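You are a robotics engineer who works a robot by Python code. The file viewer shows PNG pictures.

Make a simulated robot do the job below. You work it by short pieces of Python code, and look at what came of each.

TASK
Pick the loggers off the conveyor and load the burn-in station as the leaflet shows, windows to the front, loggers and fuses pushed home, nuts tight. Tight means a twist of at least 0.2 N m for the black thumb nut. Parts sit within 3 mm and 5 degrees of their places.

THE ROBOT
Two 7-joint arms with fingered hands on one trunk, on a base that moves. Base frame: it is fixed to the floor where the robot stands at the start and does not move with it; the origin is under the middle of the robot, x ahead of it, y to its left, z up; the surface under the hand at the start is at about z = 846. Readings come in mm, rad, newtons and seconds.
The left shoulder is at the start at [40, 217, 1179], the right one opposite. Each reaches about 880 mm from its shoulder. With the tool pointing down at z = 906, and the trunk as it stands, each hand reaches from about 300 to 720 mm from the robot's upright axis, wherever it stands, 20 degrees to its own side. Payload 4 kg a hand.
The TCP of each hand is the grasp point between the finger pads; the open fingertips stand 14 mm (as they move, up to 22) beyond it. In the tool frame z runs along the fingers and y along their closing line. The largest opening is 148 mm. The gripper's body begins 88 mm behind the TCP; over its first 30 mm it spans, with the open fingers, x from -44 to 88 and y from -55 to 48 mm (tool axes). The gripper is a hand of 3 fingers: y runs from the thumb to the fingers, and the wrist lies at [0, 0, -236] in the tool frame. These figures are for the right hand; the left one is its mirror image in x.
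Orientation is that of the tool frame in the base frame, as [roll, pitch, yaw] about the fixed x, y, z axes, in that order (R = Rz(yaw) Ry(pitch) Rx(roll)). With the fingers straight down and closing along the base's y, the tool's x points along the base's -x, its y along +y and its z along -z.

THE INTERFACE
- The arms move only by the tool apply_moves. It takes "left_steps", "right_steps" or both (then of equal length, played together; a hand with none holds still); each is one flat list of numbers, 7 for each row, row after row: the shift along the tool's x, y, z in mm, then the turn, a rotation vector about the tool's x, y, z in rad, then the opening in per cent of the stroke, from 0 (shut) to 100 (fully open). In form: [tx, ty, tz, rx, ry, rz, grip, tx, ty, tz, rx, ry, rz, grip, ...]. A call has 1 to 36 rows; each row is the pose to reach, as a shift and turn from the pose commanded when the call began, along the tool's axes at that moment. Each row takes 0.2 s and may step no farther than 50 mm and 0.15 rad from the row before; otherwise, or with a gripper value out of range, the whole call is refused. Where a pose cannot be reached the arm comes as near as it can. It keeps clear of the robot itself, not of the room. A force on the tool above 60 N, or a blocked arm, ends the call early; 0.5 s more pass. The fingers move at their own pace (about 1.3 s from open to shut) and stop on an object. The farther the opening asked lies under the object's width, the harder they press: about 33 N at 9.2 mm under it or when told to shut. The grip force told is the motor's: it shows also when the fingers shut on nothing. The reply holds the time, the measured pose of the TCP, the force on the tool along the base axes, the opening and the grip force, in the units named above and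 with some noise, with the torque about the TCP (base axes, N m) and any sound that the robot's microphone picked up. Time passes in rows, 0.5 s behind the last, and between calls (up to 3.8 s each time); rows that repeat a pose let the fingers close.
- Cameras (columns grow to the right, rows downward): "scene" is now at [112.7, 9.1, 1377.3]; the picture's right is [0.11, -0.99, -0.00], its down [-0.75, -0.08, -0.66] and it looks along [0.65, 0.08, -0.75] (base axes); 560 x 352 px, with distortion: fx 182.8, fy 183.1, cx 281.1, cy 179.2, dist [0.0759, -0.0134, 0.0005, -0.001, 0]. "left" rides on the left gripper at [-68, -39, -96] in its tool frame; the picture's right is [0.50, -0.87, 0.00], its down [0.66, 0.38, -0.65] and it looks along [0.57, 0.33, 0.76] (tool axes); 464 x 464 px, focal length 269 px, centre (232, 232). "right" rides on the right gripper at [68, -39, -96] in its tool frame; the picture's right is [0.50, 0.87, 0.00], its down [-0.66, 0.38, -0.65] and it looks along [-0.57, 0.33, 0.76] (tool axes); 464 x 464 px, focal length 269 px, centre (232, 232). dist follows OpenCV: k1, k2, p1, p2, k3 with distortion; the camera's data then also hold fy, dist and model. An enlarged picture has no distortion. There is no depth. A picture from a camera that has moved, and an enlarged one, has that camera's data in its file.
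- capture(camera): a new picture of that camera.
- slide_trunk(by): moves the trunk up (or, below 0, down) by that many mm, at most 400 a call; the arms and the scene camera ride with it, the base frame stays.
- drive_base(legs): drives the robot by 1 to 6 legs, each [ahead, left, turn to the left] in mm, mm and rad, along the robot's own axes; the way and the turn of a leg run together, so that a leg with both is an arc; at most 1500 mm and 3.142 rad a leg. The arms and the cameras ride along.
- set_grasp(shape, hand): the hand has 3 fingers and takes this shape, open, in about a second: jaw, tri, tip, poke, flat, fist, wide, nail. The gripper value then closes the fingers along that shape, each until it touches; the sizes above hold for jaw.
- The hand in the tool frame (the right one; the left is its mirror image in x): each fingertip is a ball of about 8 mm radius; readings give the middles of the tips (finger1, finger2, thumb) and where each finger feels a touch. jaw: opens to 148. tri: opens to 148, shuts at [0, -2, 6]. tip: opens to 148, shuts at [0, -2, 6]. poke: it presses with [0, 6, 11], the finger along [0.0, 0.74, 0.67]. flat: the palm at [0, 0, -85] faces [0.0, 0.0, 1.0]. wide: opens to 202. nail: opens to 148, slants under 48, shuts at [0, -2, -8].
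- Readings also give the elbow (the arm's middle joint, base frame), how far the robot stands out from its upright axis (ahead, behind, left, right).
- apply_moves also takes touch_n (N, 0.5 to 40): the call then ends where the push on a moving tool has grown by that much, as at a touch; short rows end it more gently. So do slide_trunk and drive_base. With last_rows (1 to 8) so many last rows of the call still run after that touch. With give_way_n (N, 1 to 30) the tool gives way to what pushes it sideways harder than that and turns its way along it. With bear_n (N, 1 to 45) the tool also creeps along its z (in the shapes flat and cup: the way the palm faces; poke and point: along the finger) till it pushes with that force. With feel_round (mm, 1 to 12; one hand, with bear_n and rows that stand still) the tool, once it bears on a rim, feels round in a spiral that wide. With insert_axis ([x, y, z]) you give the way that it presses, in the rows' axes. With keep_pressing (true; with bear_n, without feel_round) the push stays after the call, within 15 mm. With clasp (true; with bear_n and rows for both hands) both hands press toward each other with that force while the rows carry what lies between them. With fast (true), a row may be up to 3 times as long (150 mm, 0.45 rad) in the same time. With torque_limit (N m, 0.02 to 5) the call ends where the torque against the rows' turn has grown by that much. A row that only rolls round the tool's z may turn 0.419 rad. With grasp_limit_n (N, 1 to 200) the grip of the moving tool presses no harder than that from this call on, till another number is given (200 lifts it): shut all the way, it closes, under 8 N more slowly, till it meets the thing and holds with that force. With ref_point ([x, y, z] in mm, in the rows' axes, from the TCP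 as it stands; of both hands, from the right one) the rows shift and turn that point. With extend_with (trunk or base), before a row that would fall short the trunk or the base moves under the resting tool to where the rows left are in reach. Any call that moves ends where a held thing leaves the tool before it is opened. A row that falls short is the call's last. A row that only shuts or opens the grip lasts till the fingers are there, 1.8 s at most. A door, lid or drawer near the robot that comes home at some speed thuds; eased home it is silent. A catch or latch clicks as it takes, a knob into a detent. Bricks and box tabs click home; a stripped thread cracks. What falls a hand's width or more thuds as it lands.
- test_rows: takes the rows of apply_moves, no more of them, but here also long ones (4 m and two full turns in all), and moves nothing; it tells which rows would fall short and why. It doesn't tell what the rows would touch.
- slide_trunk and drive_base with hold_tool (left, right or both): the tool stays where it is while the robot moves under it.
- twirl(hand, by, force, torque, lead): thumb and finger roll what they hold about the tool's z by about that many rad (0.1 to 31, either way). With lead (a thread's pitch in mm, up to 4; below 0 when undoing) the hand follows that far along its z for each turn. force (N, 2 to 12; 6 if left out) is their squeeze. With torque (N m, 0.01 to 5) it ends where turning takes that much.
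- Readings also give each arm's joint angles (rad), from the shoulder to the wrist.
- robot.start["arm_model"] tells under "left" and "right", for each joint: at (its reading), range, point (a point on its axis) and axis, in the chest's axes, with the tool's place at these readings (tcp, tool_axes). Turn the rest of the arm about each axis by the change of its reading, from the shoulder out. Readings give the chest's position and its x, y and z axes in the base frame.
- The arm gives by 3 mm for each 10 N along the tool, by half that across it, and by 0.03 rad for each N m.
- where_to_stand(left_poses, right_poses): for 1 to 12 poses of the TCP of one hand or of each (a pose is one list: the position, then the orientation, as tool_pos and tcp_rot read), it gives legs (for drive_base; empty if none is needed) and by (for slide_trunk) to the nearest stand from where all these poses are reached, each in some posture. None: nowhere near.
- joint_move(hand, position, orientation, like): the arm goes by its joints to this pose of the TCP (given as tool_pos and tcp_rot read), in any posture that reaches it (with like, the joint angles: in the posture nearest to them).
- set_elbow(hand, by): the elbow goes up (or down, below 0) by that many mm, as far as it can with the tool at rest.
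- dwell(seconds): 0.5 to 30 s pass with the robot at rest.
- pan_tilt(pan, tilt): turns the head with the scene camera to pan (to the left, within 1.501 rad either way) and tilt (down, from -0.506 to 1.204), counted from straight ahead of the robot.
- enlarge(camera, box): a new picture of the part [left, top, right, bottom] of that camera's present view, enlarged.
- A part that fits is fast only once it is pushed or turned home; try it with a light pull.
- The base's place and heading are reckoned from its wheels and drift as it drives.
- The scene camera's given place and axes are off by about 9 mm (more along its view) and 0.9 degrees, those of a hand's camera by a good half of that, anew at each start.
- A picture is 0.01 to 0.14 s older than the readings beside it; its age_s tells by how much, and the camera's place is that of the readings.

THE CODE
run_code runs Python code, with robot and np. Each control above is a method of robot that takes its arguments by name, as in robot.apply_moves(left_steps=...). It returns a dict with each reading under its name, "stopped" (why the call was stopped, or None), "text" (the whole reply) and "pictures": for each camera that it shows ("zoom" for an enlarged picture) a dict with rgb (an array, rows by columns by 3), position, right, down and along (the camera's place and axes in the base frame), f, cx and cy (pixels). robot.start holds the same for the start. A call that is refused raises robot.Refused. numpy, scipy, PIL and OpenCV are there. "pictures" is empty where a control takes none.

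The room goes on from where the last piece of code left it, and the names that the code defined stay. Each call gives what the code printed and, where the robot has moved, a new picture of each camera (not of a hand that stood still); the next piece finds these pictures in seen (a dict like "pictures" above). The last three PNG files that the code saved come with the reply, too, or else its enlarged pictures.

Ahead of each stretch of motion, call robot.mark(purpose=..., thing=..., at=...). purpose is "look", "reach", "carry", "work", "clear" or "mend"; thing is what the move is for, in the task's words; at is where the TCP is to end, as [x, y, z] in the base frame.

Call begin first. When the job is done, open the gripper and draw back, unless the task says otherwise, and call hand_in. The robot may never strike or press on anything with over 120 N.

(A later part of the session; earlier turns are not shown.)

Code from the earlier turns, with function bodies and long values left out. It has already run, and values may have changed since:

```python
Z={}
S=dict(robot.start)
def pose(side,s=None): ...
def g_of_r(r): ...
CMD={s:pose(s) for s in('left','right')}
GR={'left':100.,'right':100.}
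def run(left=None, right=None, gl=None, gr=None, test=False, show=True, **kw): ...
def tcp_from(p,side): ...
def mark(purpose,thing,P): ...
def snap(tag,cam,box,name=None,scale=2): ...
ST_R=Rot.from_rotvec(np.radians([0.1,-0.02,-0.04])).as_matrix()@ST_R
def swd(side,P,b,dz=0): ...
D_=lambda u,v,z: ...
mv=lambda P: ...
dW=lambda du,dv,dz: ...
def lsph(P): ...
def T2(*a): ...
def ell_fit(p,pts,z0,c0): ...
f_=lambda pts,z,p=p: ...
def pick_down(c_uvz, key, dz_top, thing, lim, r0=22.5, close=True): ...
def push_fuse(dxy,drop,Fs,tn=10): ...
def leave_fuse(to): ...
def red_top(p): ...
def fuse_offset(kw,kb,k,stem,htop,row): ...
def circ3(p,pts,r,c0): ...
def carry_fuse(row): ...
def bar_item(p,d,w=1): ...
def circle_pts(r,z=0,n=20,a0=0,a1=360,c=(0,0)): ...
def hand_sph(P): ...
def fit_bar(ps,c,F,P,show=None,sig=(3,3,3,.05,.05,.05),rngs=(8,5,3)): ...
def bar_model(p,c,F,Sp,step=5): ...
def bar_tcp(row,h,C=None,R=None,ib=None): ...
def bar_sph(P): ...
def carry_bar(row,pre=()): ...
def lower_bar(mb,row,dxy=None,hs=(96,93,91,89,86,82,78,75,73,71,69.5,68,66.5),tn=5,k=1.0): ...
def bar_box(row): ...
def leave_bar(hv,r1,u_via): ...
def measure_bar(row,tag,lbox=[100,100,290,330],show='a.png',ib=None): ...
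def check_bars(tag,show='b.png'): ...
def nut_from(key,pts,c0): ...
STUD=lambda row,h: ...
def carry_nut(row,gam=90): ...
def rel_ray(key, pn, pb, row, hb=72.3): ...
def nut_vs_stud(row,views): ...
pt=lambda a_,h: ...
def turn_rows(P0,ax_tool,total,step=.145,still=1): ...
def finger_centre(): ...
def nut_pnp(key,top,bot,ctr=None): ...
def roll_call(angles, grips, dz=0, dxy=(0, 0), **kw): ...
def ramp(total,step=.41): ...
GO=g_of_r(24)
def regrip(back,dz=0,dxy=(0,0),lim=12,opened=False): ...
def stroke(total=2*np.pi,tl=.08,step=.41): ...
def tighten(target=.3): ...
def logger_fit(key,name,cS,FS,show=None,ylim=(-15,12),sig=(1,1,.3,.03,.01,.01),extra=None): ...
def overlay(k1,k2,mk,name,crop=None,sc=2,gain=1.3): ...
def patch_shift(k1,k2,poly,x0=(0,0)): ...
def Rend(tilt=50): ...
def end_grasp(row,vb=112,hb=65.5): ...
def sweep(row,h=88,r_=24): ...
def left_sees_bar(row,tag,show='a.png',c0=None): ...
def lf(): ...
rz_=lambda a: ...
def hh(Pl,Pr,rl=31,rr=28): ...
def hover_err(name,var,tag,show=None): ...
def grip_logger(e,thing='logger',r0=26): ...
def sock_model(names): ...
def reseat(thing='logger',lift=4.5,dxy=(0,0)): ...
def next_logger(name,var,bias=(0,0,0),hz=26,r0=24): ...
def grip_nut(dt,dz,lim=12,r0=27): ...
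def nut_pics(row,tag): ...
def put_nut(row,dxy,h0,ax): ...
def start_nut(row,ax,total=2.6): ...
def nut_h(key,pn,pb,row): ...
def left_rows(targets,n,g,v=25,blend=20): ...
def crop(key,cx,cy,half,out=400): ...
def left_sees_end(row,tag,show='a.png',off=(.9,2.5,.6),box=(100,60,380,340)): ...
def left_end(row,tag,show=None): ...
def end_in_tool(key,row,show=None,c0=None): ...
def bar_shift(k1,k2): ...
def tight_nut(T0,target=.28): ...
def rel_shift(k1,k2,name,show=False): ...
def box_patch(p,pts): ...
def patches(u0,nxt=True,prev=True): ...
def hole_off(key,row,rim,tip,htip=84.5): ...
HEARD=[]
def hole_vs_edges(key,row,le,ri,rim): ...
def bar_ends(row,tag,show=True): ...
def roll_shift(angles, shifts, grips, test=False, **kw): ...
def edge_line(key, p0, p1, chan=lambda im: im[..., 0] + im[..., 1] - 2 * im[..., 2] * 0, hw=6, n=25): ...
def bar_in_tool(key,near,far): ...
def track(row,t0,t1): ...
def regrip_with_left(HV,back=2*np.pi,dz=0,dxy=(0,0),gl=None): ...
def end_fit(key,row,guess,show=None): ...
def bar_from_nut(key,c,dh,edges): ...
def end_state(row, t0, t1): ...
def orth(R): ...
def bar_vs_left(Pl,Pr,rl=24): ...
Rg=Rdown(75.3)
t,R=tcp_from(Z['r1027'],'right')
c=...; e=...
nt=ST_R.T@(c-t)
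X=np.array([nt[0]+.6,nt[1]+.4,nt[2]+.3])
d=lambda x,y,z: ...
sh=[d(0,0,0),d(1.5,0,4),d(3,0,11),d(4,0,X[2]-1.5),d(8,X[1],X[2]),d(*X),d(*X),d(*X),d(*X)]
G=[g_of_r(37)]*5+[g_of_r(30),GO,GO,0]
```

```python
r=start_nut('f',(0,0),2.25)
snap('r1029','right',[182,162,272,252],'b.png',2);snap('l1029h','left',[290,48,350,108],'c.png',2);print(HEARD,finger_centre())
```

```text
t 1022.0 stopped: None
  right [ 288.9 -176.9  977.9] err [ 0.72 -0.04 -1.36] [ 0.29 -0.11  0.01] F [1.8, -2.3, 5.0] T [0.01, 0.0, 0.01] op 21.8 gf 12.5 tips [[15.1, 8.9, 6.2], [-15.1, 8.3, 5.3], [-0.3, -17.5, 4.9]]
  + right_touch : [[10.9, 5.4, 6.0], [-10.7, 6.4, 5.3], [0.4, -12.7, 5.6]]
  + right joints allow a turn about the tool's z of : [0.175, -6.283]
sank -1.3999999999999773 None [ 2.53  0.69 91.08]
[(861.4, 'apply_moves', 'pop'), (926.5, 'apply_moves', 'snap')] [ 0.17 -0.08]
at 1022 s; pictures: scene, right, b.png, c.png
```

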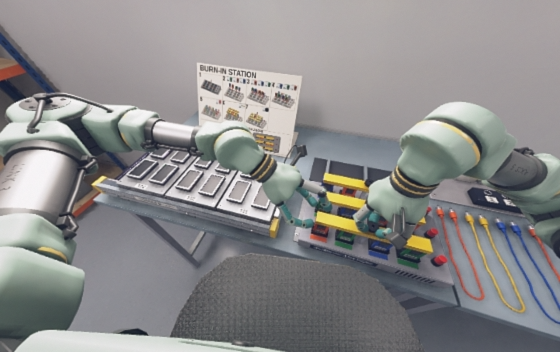

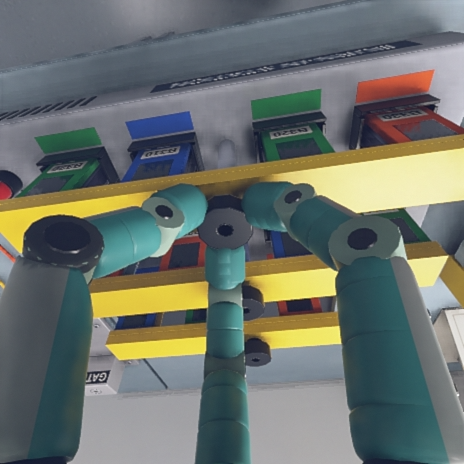

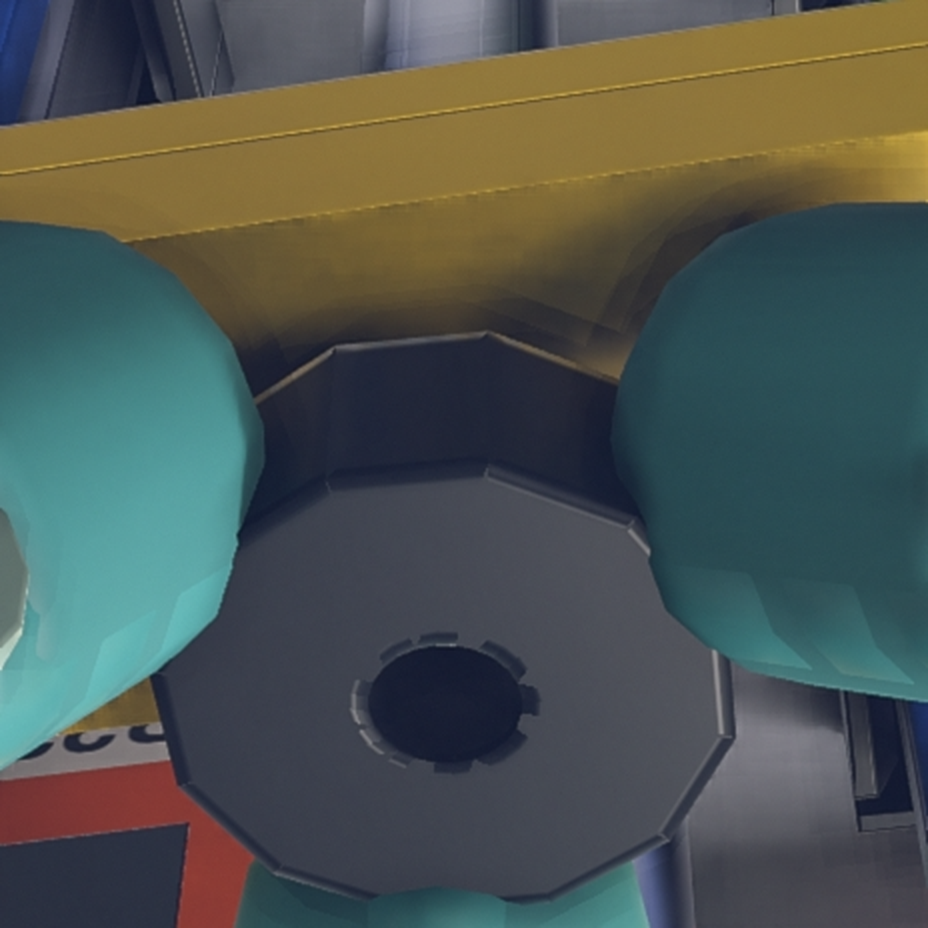

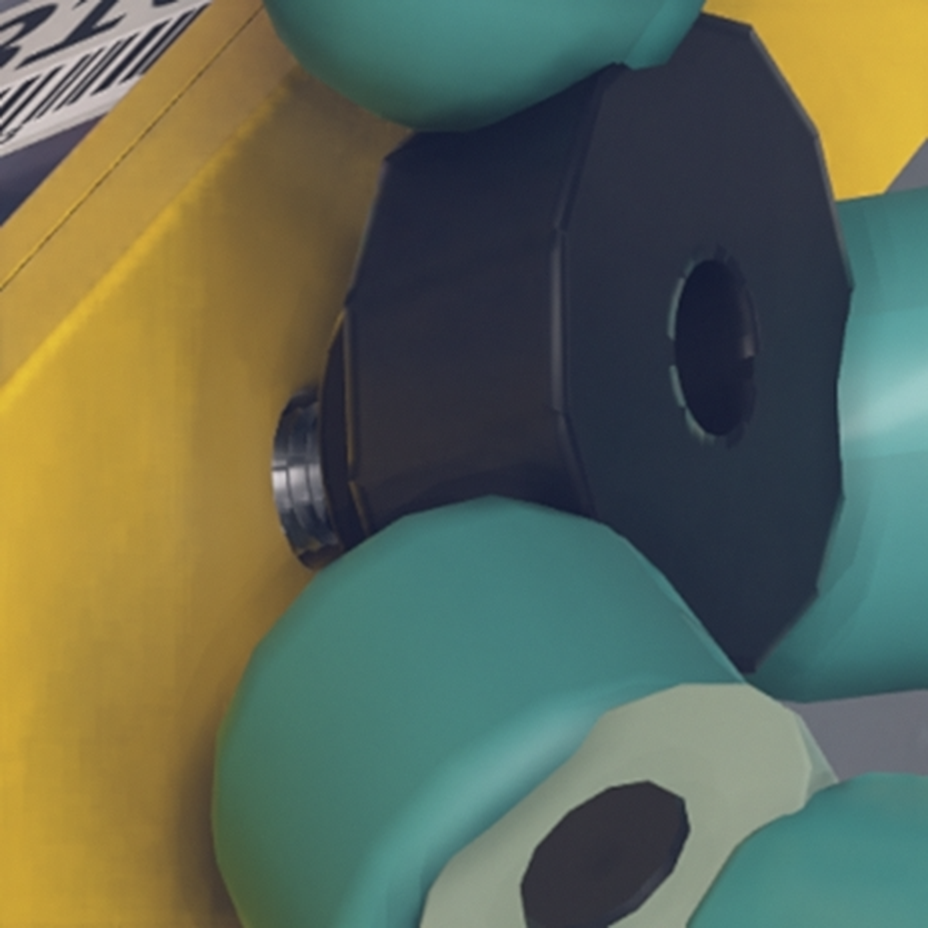

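```python
r=regrip(2*np.pi,dz=-1.0)
if not r['stopped']: r=stroke(2*np.pi,tl=.1)
snap('r1030','right',[182,162,272,252],'a.png',2);print(HEARD,finger_centre())
if not r['stopped']: r=regrip(2*np.pi,dz=0)
if not r['stopped']: r=stroke(2*np.pi,tl=.1)
snap('r1031','right',[182,162,272,252],'b.png',2);print(HEARD,finger_centre());snap('l1031h','left',[290,48,350,108],'c.png',2)
```

```text
t 1026.9 None | pos [ 1.95  0.95 90.78] gam -53.9 F [-0.2, -0.5, -0.6] T [-0.02, 0.01, -0.03] gf 8.6 tips [[15.1, 8.9, 6.2], [-15.9, 9.8, 6.5], [0.6, -18.4, 5.4]] room [6.283, -0.175] 
t 1031.0 None | pos [ 0.35  0.32 90.08] gam -53.8 F [0.9, -2.8, -1.0] T [-0.01, -0.02, 0.02] gf 12.5 tips [[14.5, 9.1, 4.3], [-15.3, 8.5, 6.0], [0.2, -17.1, 6.0]] room [0.175, -6.283] 
[(861.4, 'apply_moves', 'pop'), (926.5, 'apply_moves', 'snap')] [-0.22  0.14]
t 1036.6 None | pos [ 1.76  2.03 90.38] gam -53.8 F [1.4, -1.9, -0.1] T [-0.04, -0.01, 0.01] gf 8.5 tips [[14.6, 8.1, 6.2], [-16.2, 7.9, 4.9], [0.1, -18.8, 5.8]] room [6.283, -0.175] 
t 1040.6 None | pos [ 1.85  1.33 88.38] gam -53.9 F [0.4, -1.3, -0.2] T [-0.04, 0.0, 0.03] gf 10.1 tips [[15.4, 9.3, 5.0], [-14.0, 8.9, 5.9], [0.6, -18.1, 6.5]] room [0.175, -6.283] 
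[(861.4, 'apply_moves', 'pop'), (926.5, 'apply_moves', 'snap')] [ 0.81 -0.55]
at 1041 s; pictures: scene, a.png, b.png, c.png
```

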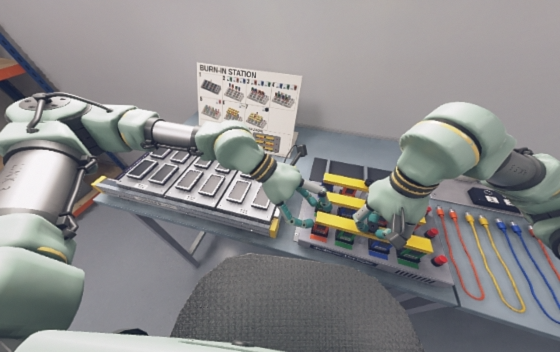

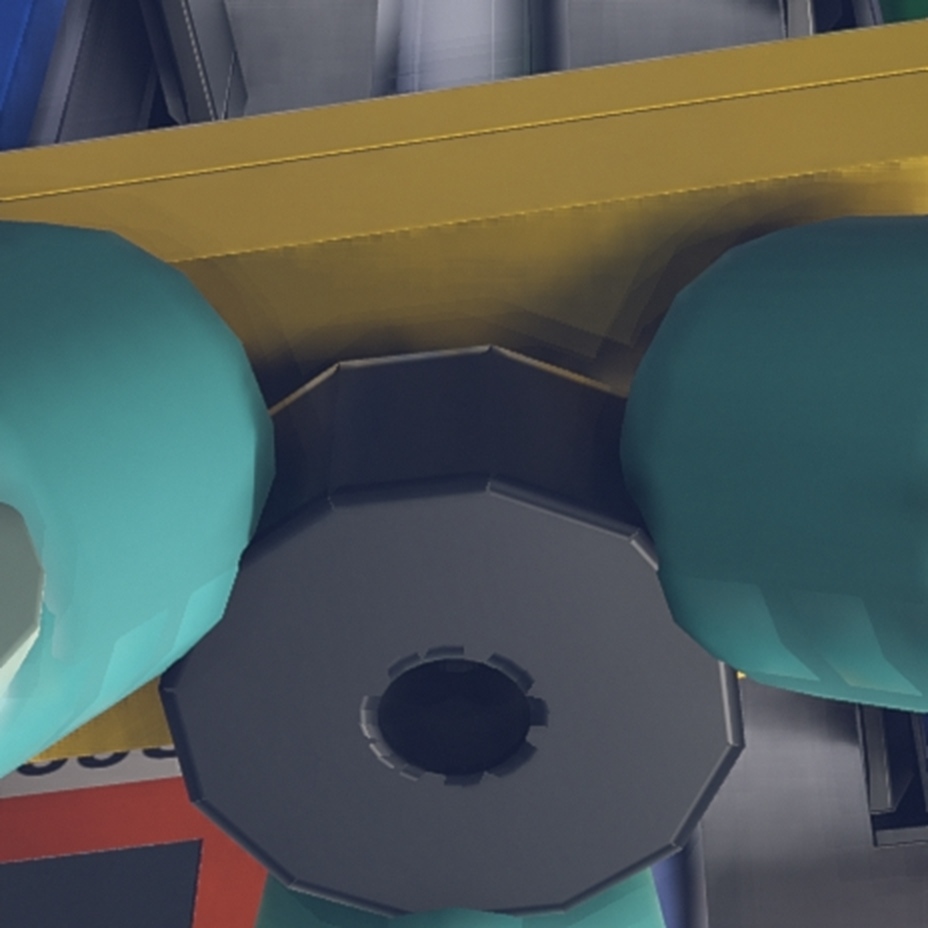

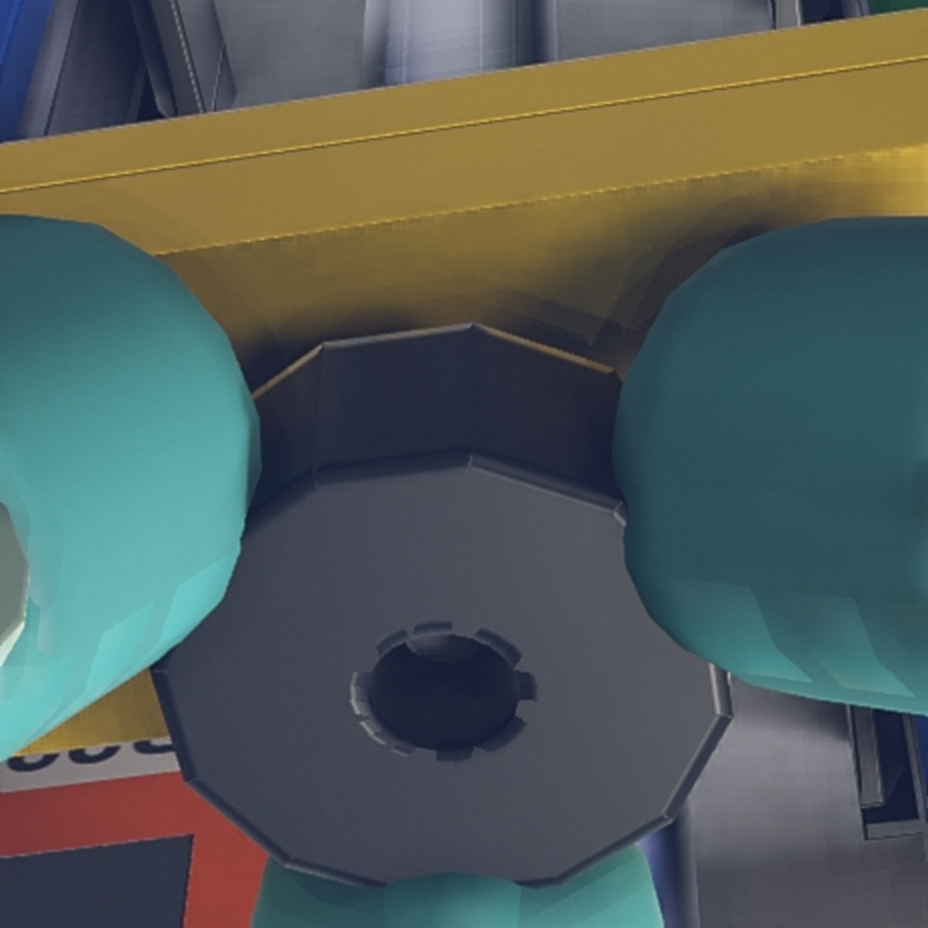

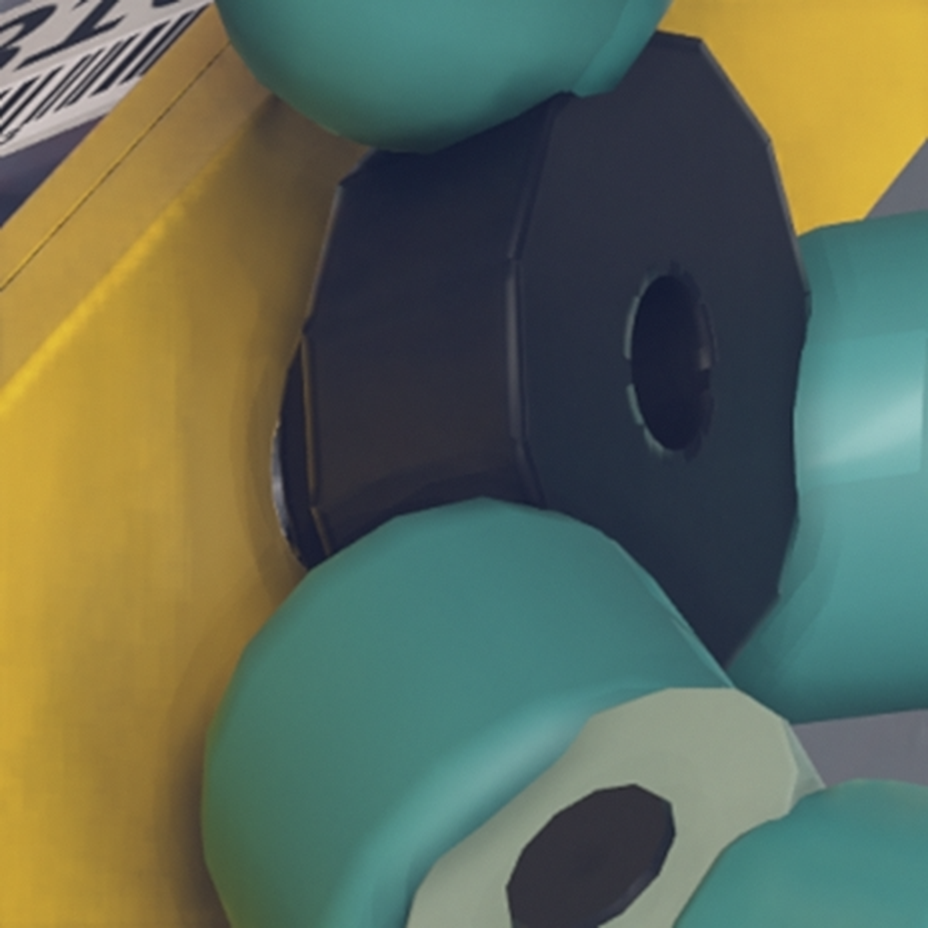

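```python
r=regrip(2*np.pi,dz=0)
if not r['stopped']: r=stroke(2*np.pi,tl=.1)
snap('r1032','right',[182,162,272,252],'a.png',2);print(HEARD,finger_centre())
```

```text
t 1046.5 None | pos [ 1.62  1.79 88.38] gam -53.8 F [-1.8, -0.5, -0.2] T [-0.03, 0.03, -0.03] gf 9.0 tips [[14.5, 7.6, 6.0], [-15.8, 9.3, 4.7], [0.6, -18.1, 6.5]] room [6.283, -0.175] 
t 1050.5 None | pos [ 1.62  1.79 87.88] gam -54.1 F [0.0, -3.0, -0.2] T [-0.04, -0.01, -0.01] gf 11.7 tips [[14.1, 8.8, 5.2], [-16.3, 8.1, 5.0], [0.6, -18.1, 6.5]] room [0.175, -6.283] 
[(861.4, 'apply_moves', 'pop'), (926.5, 'apply_moves', 'snap')] [-0.91 -0.47]
at 1051 s; pictures: scene, a.png
```

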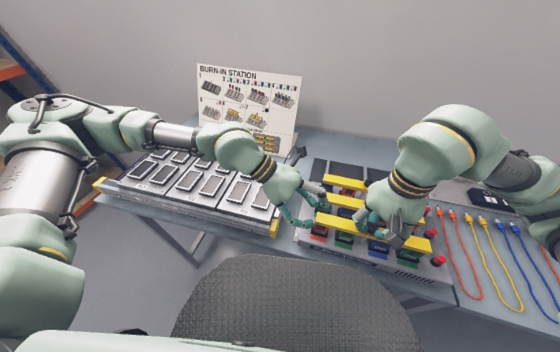

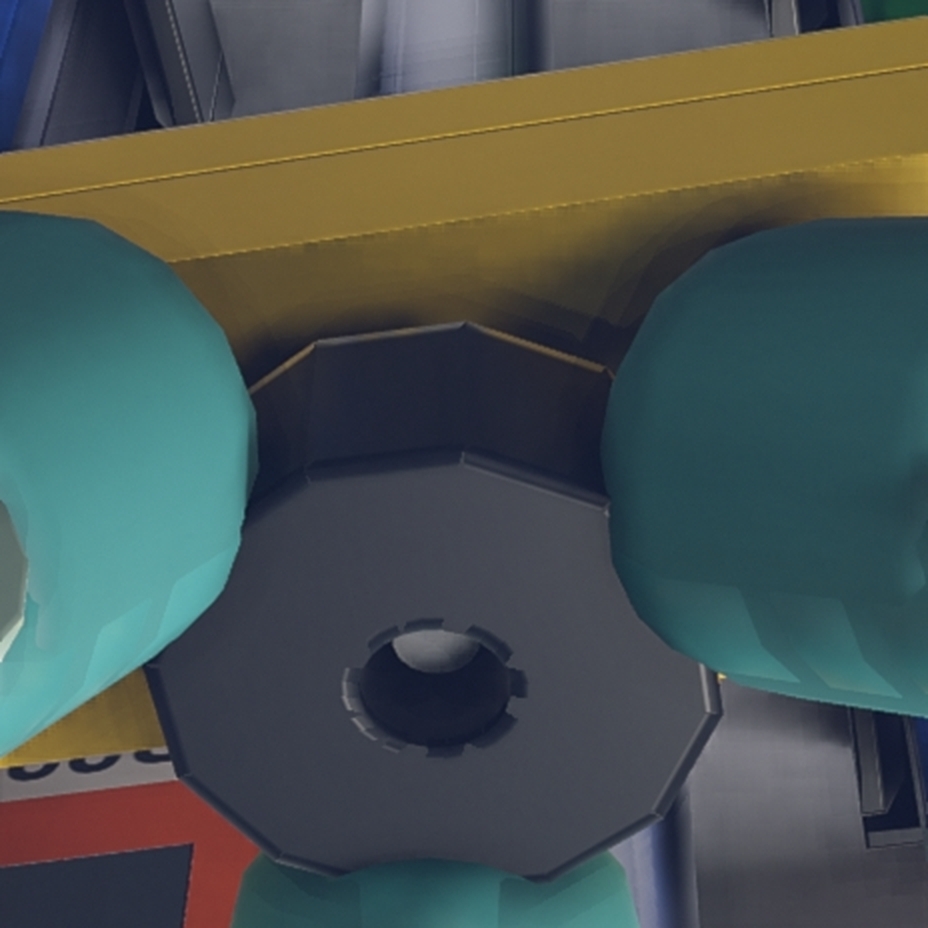

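```python
r=regrip(2*np.pi,dz=-.2,dxy=(ST_R@[0,-.4,0])[:2])
if not r['stopped']: r=stroke(3.85,tl=.08)
snap('r1033','right',[152,132,312,292],'a.png',2);snap('r1033n','right',[182,162,272,252],'b.png',2);snap('l1033','left',[82,82,382,382]);snap('l1033z','left',[176,170,236,230],'c.png',2);print(HEARD,finger_centre())
e=end_fit('l1033','f',[2,-18,-25]);print(ST_R.T@(pose('left')[0]-STUD('f',0)));bar_ends('f','1033',False);TX=(0,0);track('f','1027','1033')
```

```text
t 1056.7 None | pos [ 1.77  1.21 88.28] gam -53.6 F [-0.5, -0.4, 0.1] T [0.02, 0.03, 0.01] gf 12.2 tips [[15.5, 8.7, 5.2], [-16.4, 8.9, 5.7], [0.8, -18.5, 4.9]] room [6.283, -0.175] 
t 1059.4 None | pos [ 2.71  0.42 88.88] gam 85.6 F [0.4, -0.6, 0.6] T [0.02, 0.0, 0.03] gf 11.7 tips [[16.1, 9.2, 4.8], [-15.3, 8.5, 5.1], [0.2, -16.6, 5.5]] room [2.618, -4.189] 
[(861.4, 'apply_moves', 'pop'), (926.5, 'apply_moves', 'snap')] [0.6  0.95]
l1033 bar point from the TCP [  2.04 -16.78 -24.28] [-1.05  0.69  0.29] (0.11, 152, 158)
[ -0.84 133.    99.55]
L bar (array([-1.55,  1.6 ]), np.float64(0.001)) ref (array([-1.26,  1.12]), np.float64(0.007)) moved [-0.13  0.04]
R bar (array([-1.93,  1.22]), np.float64(0.006)) ref (array([-1.54,  1.02]), np.float64(0.017)) moved [-0.06  0.08]
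at 1059 s; pictures: scene, right, a.png, b.png, c.png
```

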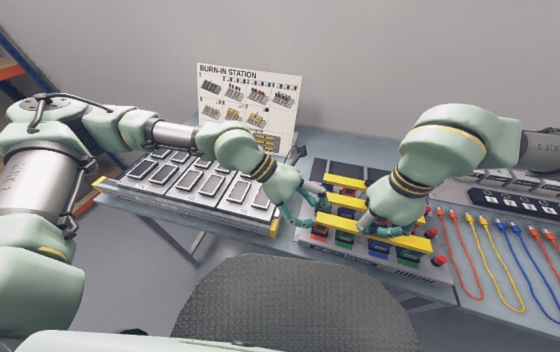

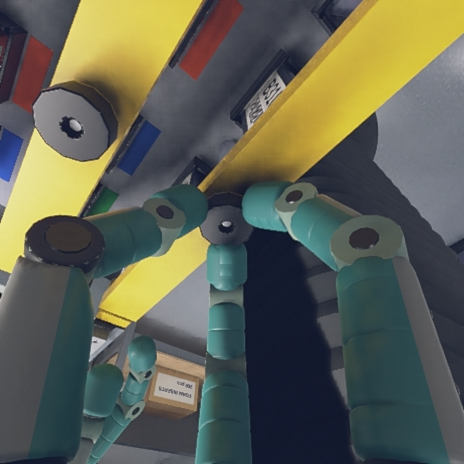

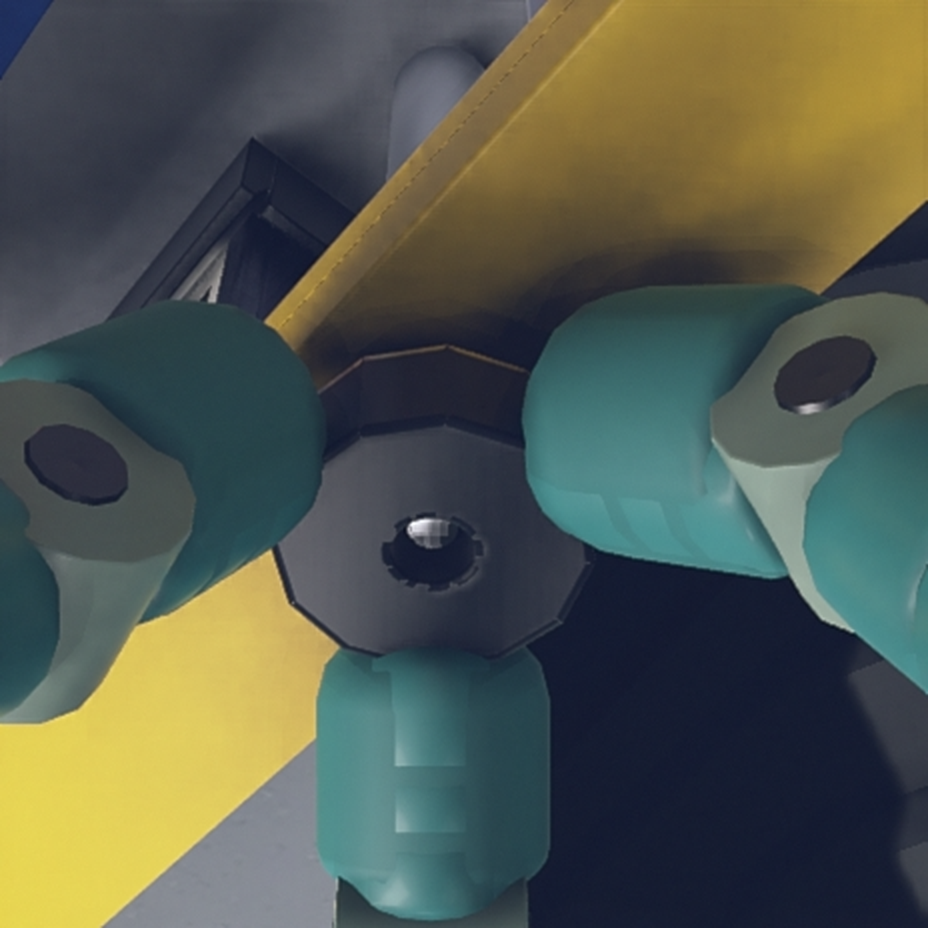

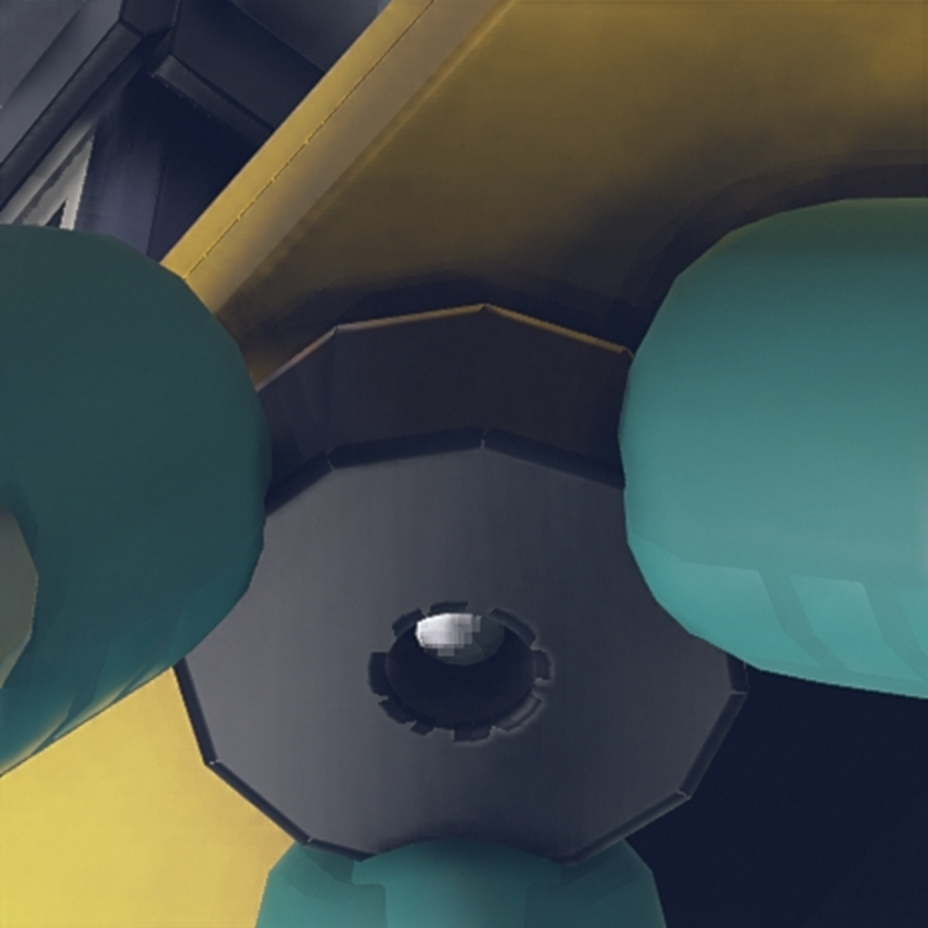

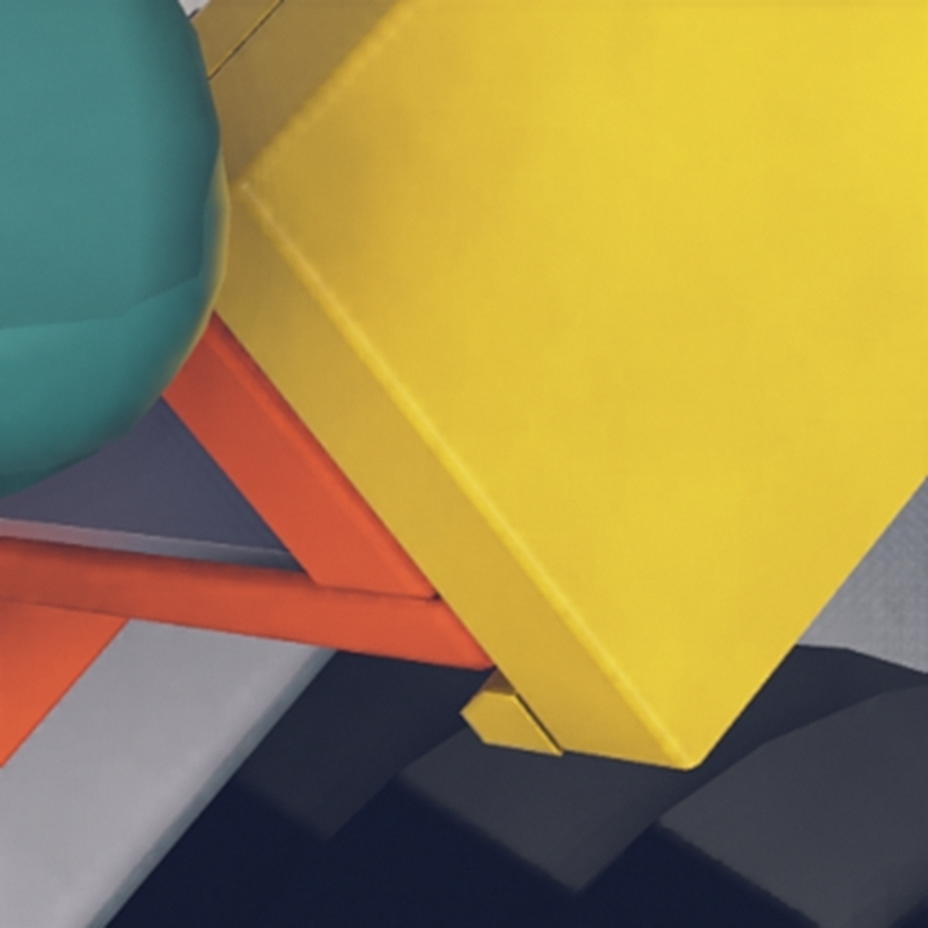

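```python
c,F=nut_pnp('r1033n',[(328,459),(483,436),(747,693),(692,797),(305,844),(205,765)],[(336,326),(486,305),(630,349)],ctr=(0,0))
o=bar_from_nut('r1033',c,15.1,[((920,207),(835,283)),((305,747),(116,918)),((608,12),(312,318))])
PL=CMD['left'];dl=ST_R@[-.1,-21.4,-19.4];Lp=[(PL[0]+dl*s,PL[1]) for s in(.25,.6,.88,1,1)]
mark('reach','yellow bar',Lp[-1]);r=run(Lp,None,GR['left'],None);lf()
snap('l1034','left',[82,82,382,382],'a.png',2);e=end_fit('l1034','f',[2,5,-5]);print(HEARD)
snap('l1034z','left',[160,200,230,270],'b.png',2);bar_ends('f','1034',False);end_state('f','1033','1034')
```

```text
pnp 1.1 in tool [0.66 0.56 0.2 ] axis leans [-0.31  0.72] yaw 5.263008382902005
[-14.32 -36.63] 0.01
[-14.05  55.68] 0.03
[ 14.59 -20.34] 0.41
t 1060.7 stopped: None
  left [315.9 -68.  965. ] err [-0.58  0.01 -2.44] [-0.22 -0.01 -0.65] F [-0.2, -1.0, 0.1] T [0.01, 0.02, -0.01] op 46.4 gf 0.1 tips [[-26.5, 15.9, 6.1], [28.2, 15.8, 5.6], [0.1, -31.0, 5.3]]
  + right_touch : [[10.6, 6.4, 5.3], [-10.5, 7.6, 5.3], [1.6, -12.1, 4.3]]
  + left joints allow a turn about the tool's z of : [2.618, -3.491]
   left force (across, along, up) [0.16 0.22 0.19] right [ 0.27 -0.11  0.17]
l1034 bar point from the TCP [ 2.17  4.91 -4.56] [-0.59  0.75  0.18] (0.18, 138, 150)
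[(861.4, 'apply_moves', 'pop'), (926.5, 'apply_moves', 'snap')]
right end moved across, up [-0.03  0.37] (array([ 5.78, -3.98]), np.float64(0.002)) (array([ 4.6, -3.4]), np.float64(0.009))
at 1061 s; pictures: scene, left, a.png, b.png
```

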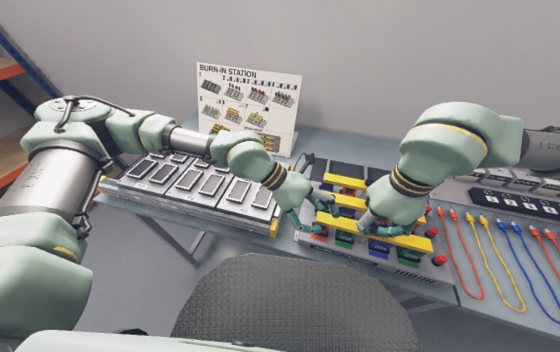

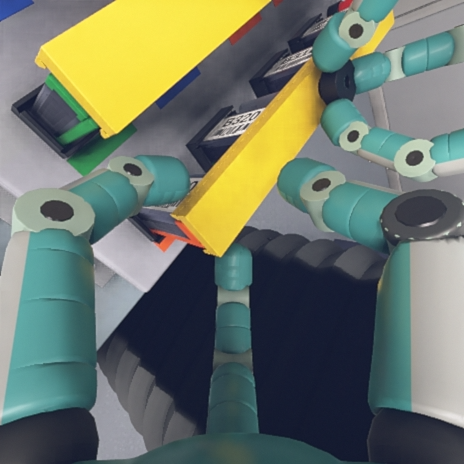

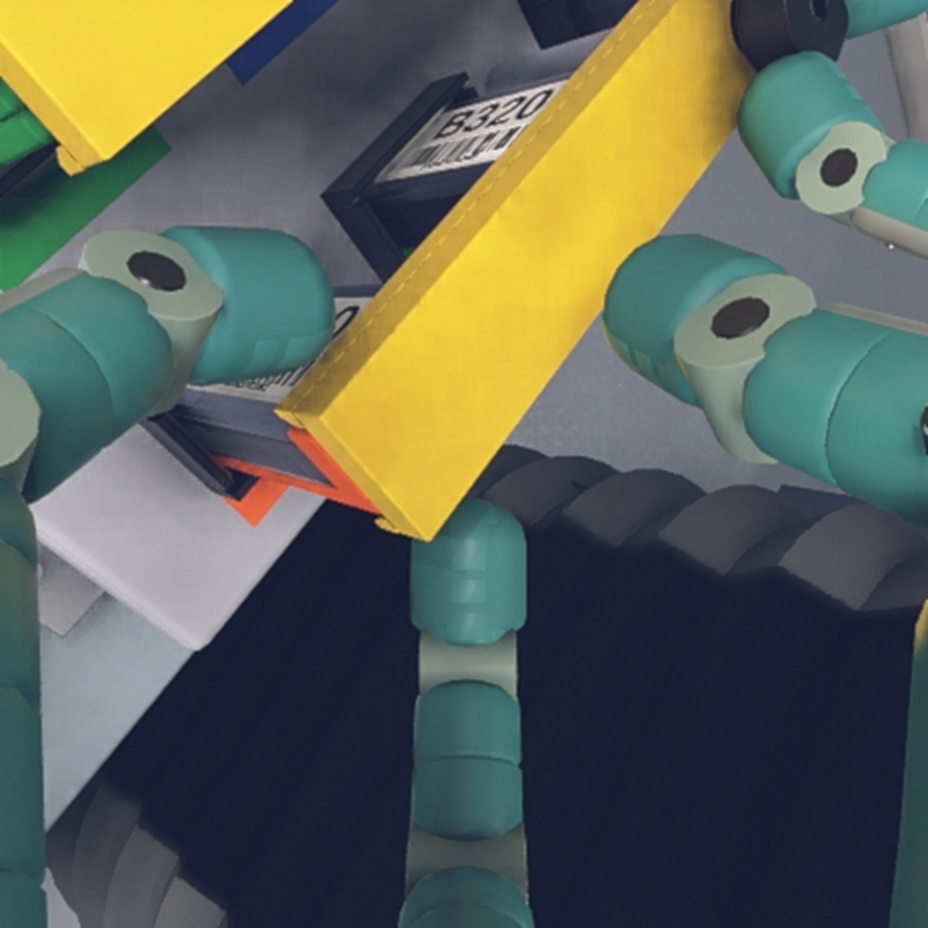

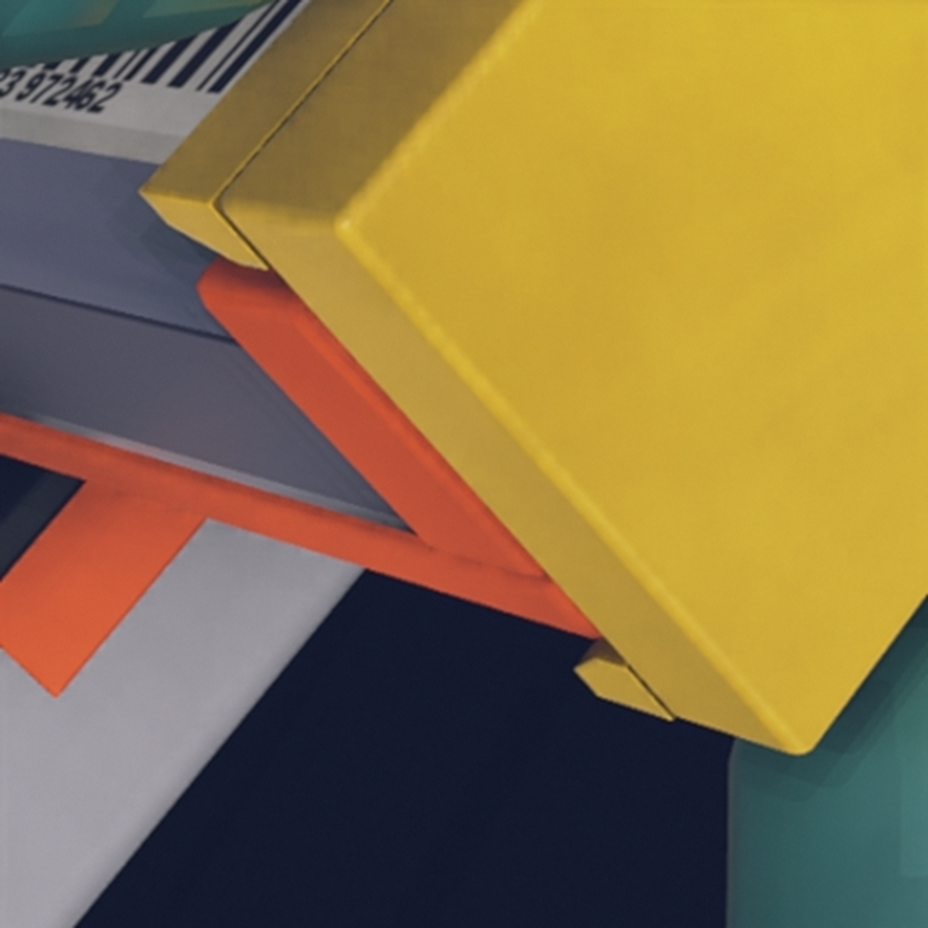

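```python
PL=CMD['left'];mark('reach','yellow bar',PL)
r=run([PL,PL,PL],None,[g_of_r(24.3)]*3,None,grasp_limit_n=4);lf()
snap('l1035','left',[82,82,382,382]);snap('l1035z','left',[160,200,230,270],'b.png',2);e=end_fit('l1035','f',[1.,4.4,-4]);print(HEARD)
bar_ends('f','1035');end_state('f','1034','1035')
```

```text
t 1062.1 stopped: None
  left [316.1 -67.9 965. ] err [-0.38  0.11 -2.44] [-0.22 -0.01 -0.65] F [0.3, 0.0, -0.1] T [0.04, -0.01, -0.03] op 32.7 gf 0.1 tips [[-21.4, 12.0, 6.4], [22.1, 12.0, 6.2], [-0.1, -23.8, 6.6]]
  + left_mean force : [-0.04, 0.27, -0.45]
  + left_touch : [[-14.9, 12.8, 6.3], [15.5, 12.6, 5.4], None]
  + right_mean force : [-0.17, -1.01, 0.1]
  + right_touch : [[10.4, 5.9, 4.7], [-10.2, 7.4, 5.3], [2.4, -11.5, 5.1]]
  + left joints allow a turn about the tool's z of : [2.618, -3.491]
   left force (across, along, up) [-0.11  0.25 -0.45] right [ 0.09 -1.02  0.1 ]
l1035 bar point from the TCP [ 1.14  4.61 -4.69] [-0.75  0.83  0.71] (0.2, 120, 133)
[(861.4, 'apply_moves', 'pop'), (926.5, 'apply_moves', 'snap')]
right end moved across, up [0.73 0.18] (array([-0.27, -3.75]), np.float64(0.006)) (array([-0.  ,  0.29]), np.float64(0.003))
at 1062 s; pictures: scene, left, b.png, a.png
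```

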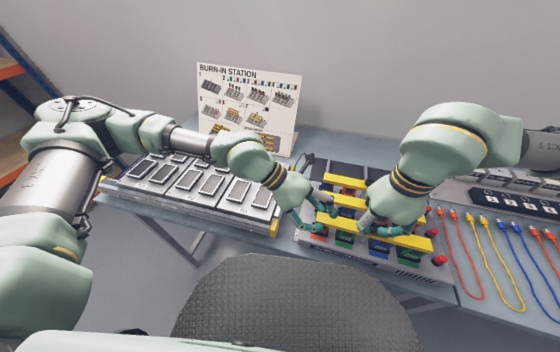

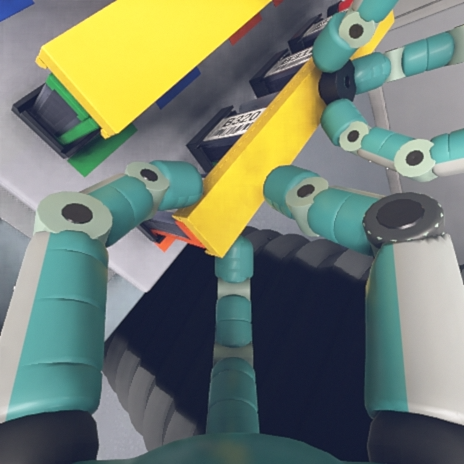

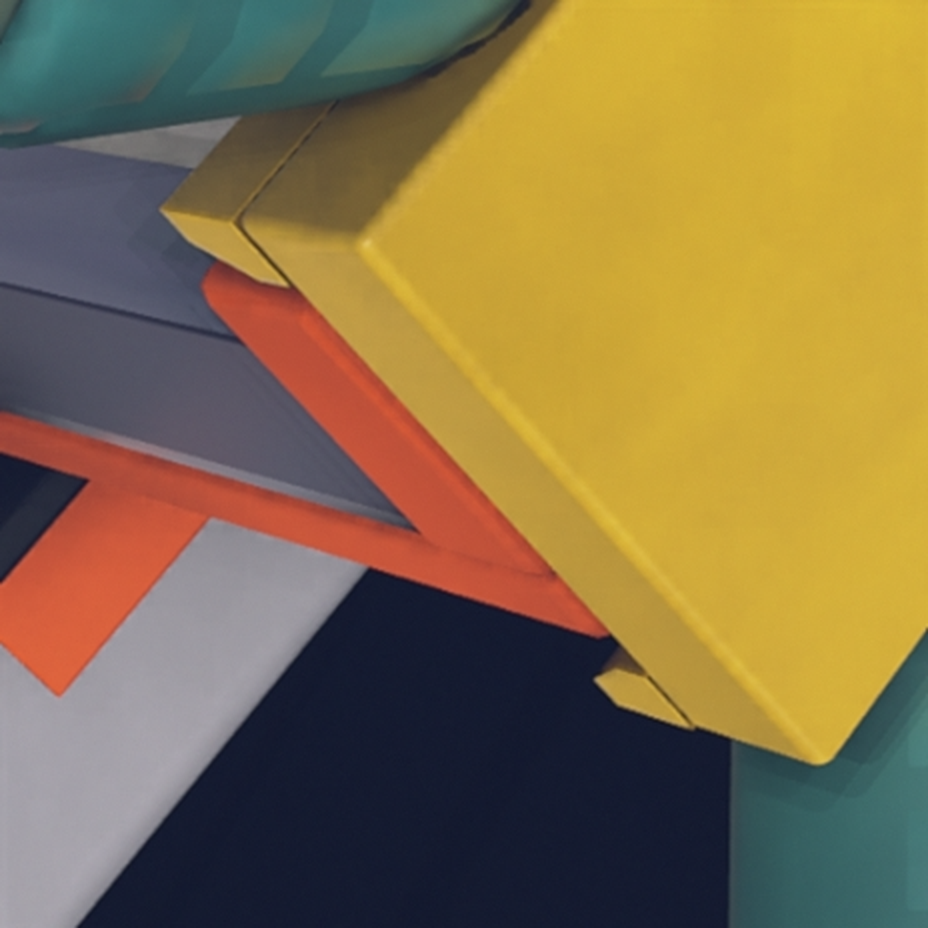

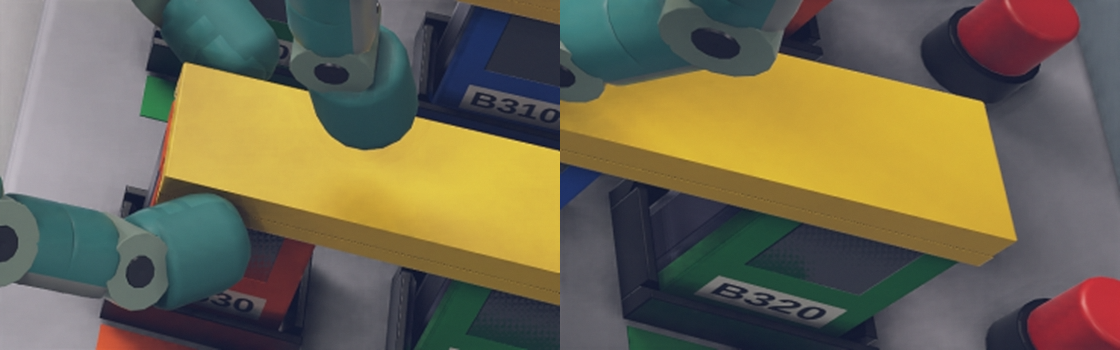

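```python
mark('work','black thumb nut',CMD['right'])
A=list(np.cumsum([.06]+[.11]*4+[.07]*17));r=roll_call(A,[0]*len(A),torque_limit=.06)
print('left F',ST_R.T@np.array(S['left_ft_force']),S['left_gripper_force'],HEARD)
snap('l1036z','left',[160,200,230,270],'b.png',2);snap('r1036','right',[182,162,272,252],'a.png',2);bar_ends('f','1036',False);end_state('f','1034','1036')
```

```text
t 1065.4 stopped in row 12 (right hand): the torque grew by the amount asked; the commanded pose is now the measured one | pos [ 1.61  1.06 88.78] gam 33.8 F [0.7, -2.0, 0.3] T [-0.02, -0.02, 0.09] gf 11.8 tips [[15.6, 8.1, 5.1], [-15.1, 10.0, 5.2], [0.2, -17.8, 4.2]] room [1.571, -5.061] 
left F [-0.21 -0.37 -0.7 ] 0.1 [(861.4, 'apply_moves', 'pop'), (926.5, 'apply_moves', 'snap')]
right end moved across, up [ 0.54 -0.08] (array([-1.65, -2.29]), np.float64(0.008)) (array([-0.79,  0.29]), np.float64(0.006))
at 1065 s; pictures: scene, right, b.png, a.png
```

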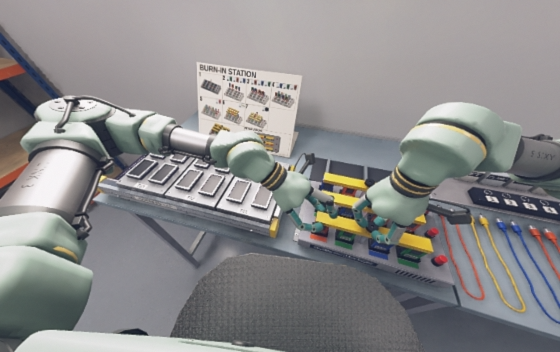

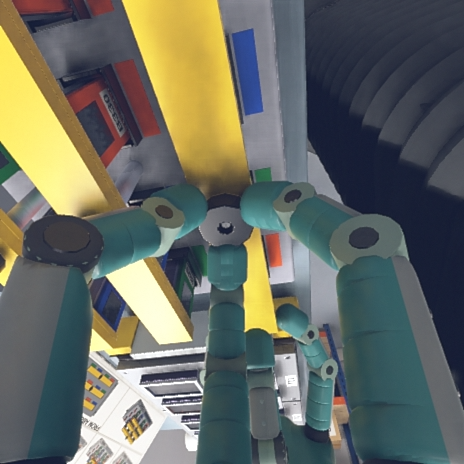

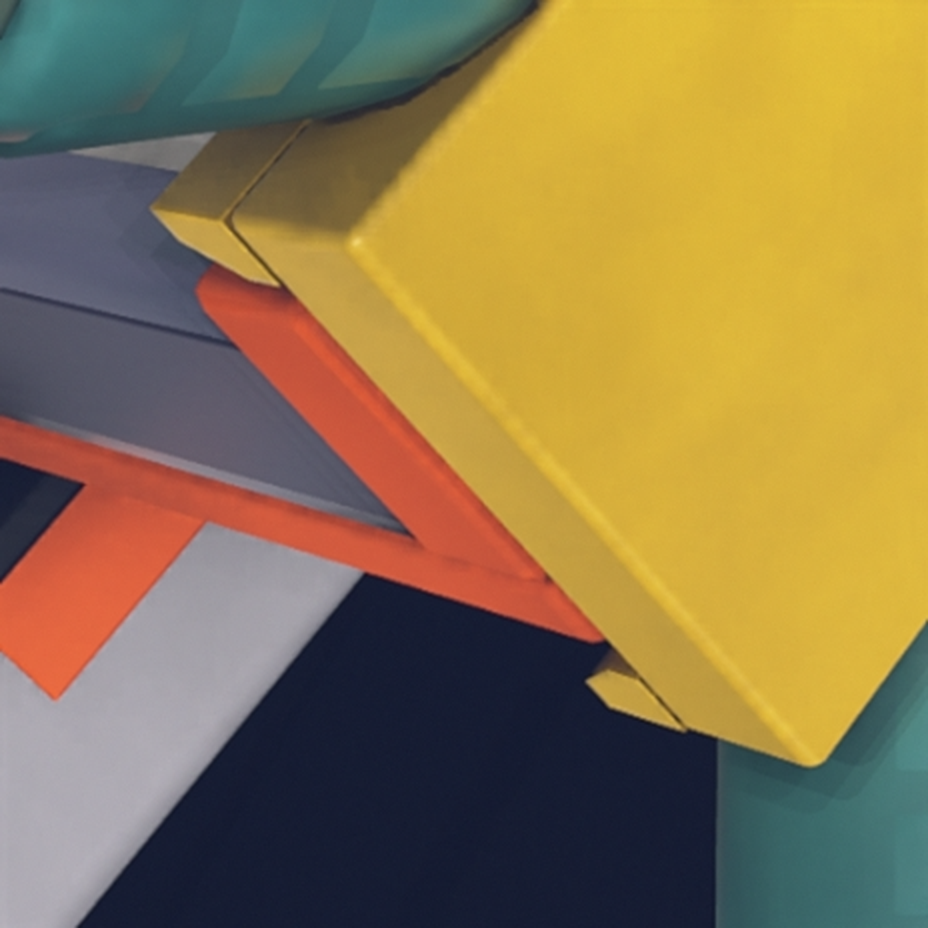

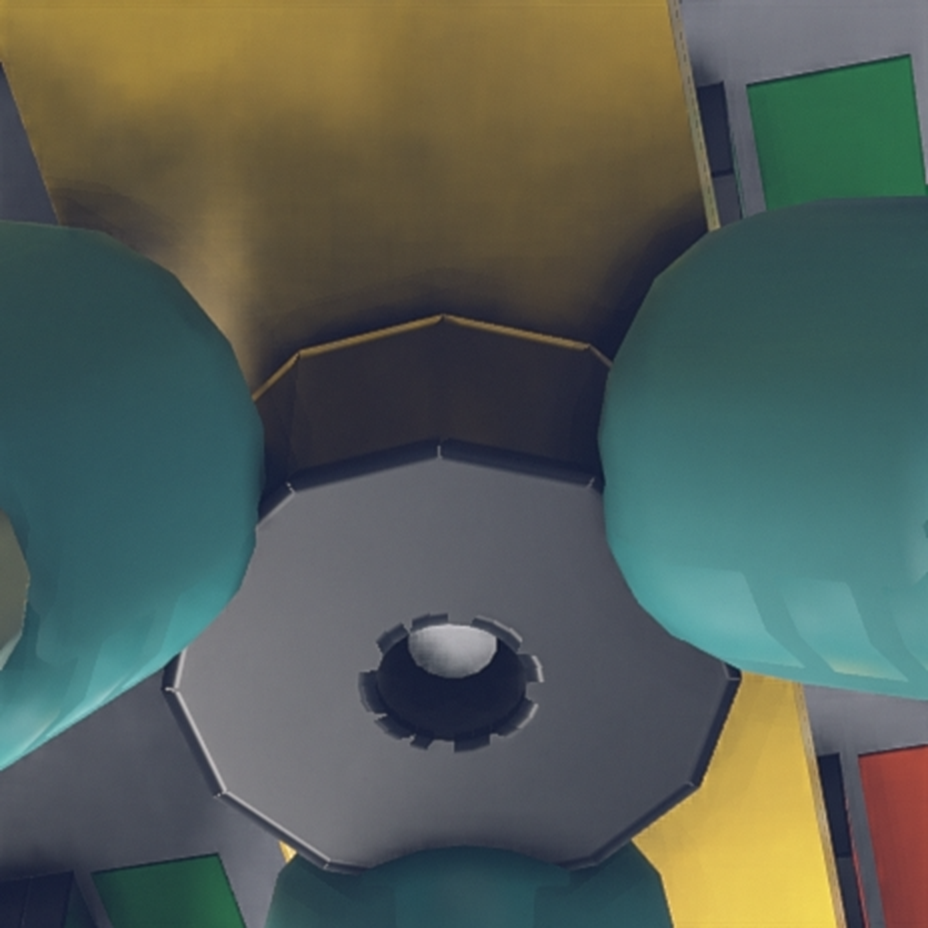

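```python
r=tight_nut(.09,.235);print(HEARD,S['left_gripper_force'])
snap('l1037z','left',[160,200,230,270],'b.png',2);snap('r1037','right',[182,162,272,252],'a.png',2);bar_ends('f','1037',False);end_state('f','1034','1037')
```

```text
t 1070.3 stopped in row 15 (right hand): the torque grew by the amount asked; the commanded pose is now the measured one | pos [ 0.3  -1.04 88.49] gam 1.1 F [-2.8, -1.6, 0.1] T [0.02, -0.01, 0.21] gf 24.6 tips [[12.8, 9.4, 3.5], [-17.5, 8.8, 5.2], [0.1, -16.2, 3.4]] room [1.047, -5.585] 
   left F [ 0.8   0.11 -0.6 ]
[(861.4, 'apply_moves', 'pop'), (926.5, 'apply_moves', 'snap')] 0.0
right end moved across, up [ 0.62 -0.06] (array([-1.92, -3.95]), np.float64(0.011)) (array([-1.04, -0.94]), np.float64(0.009))
at 1070 s; pictures: scene, right, b.png, a.png
```

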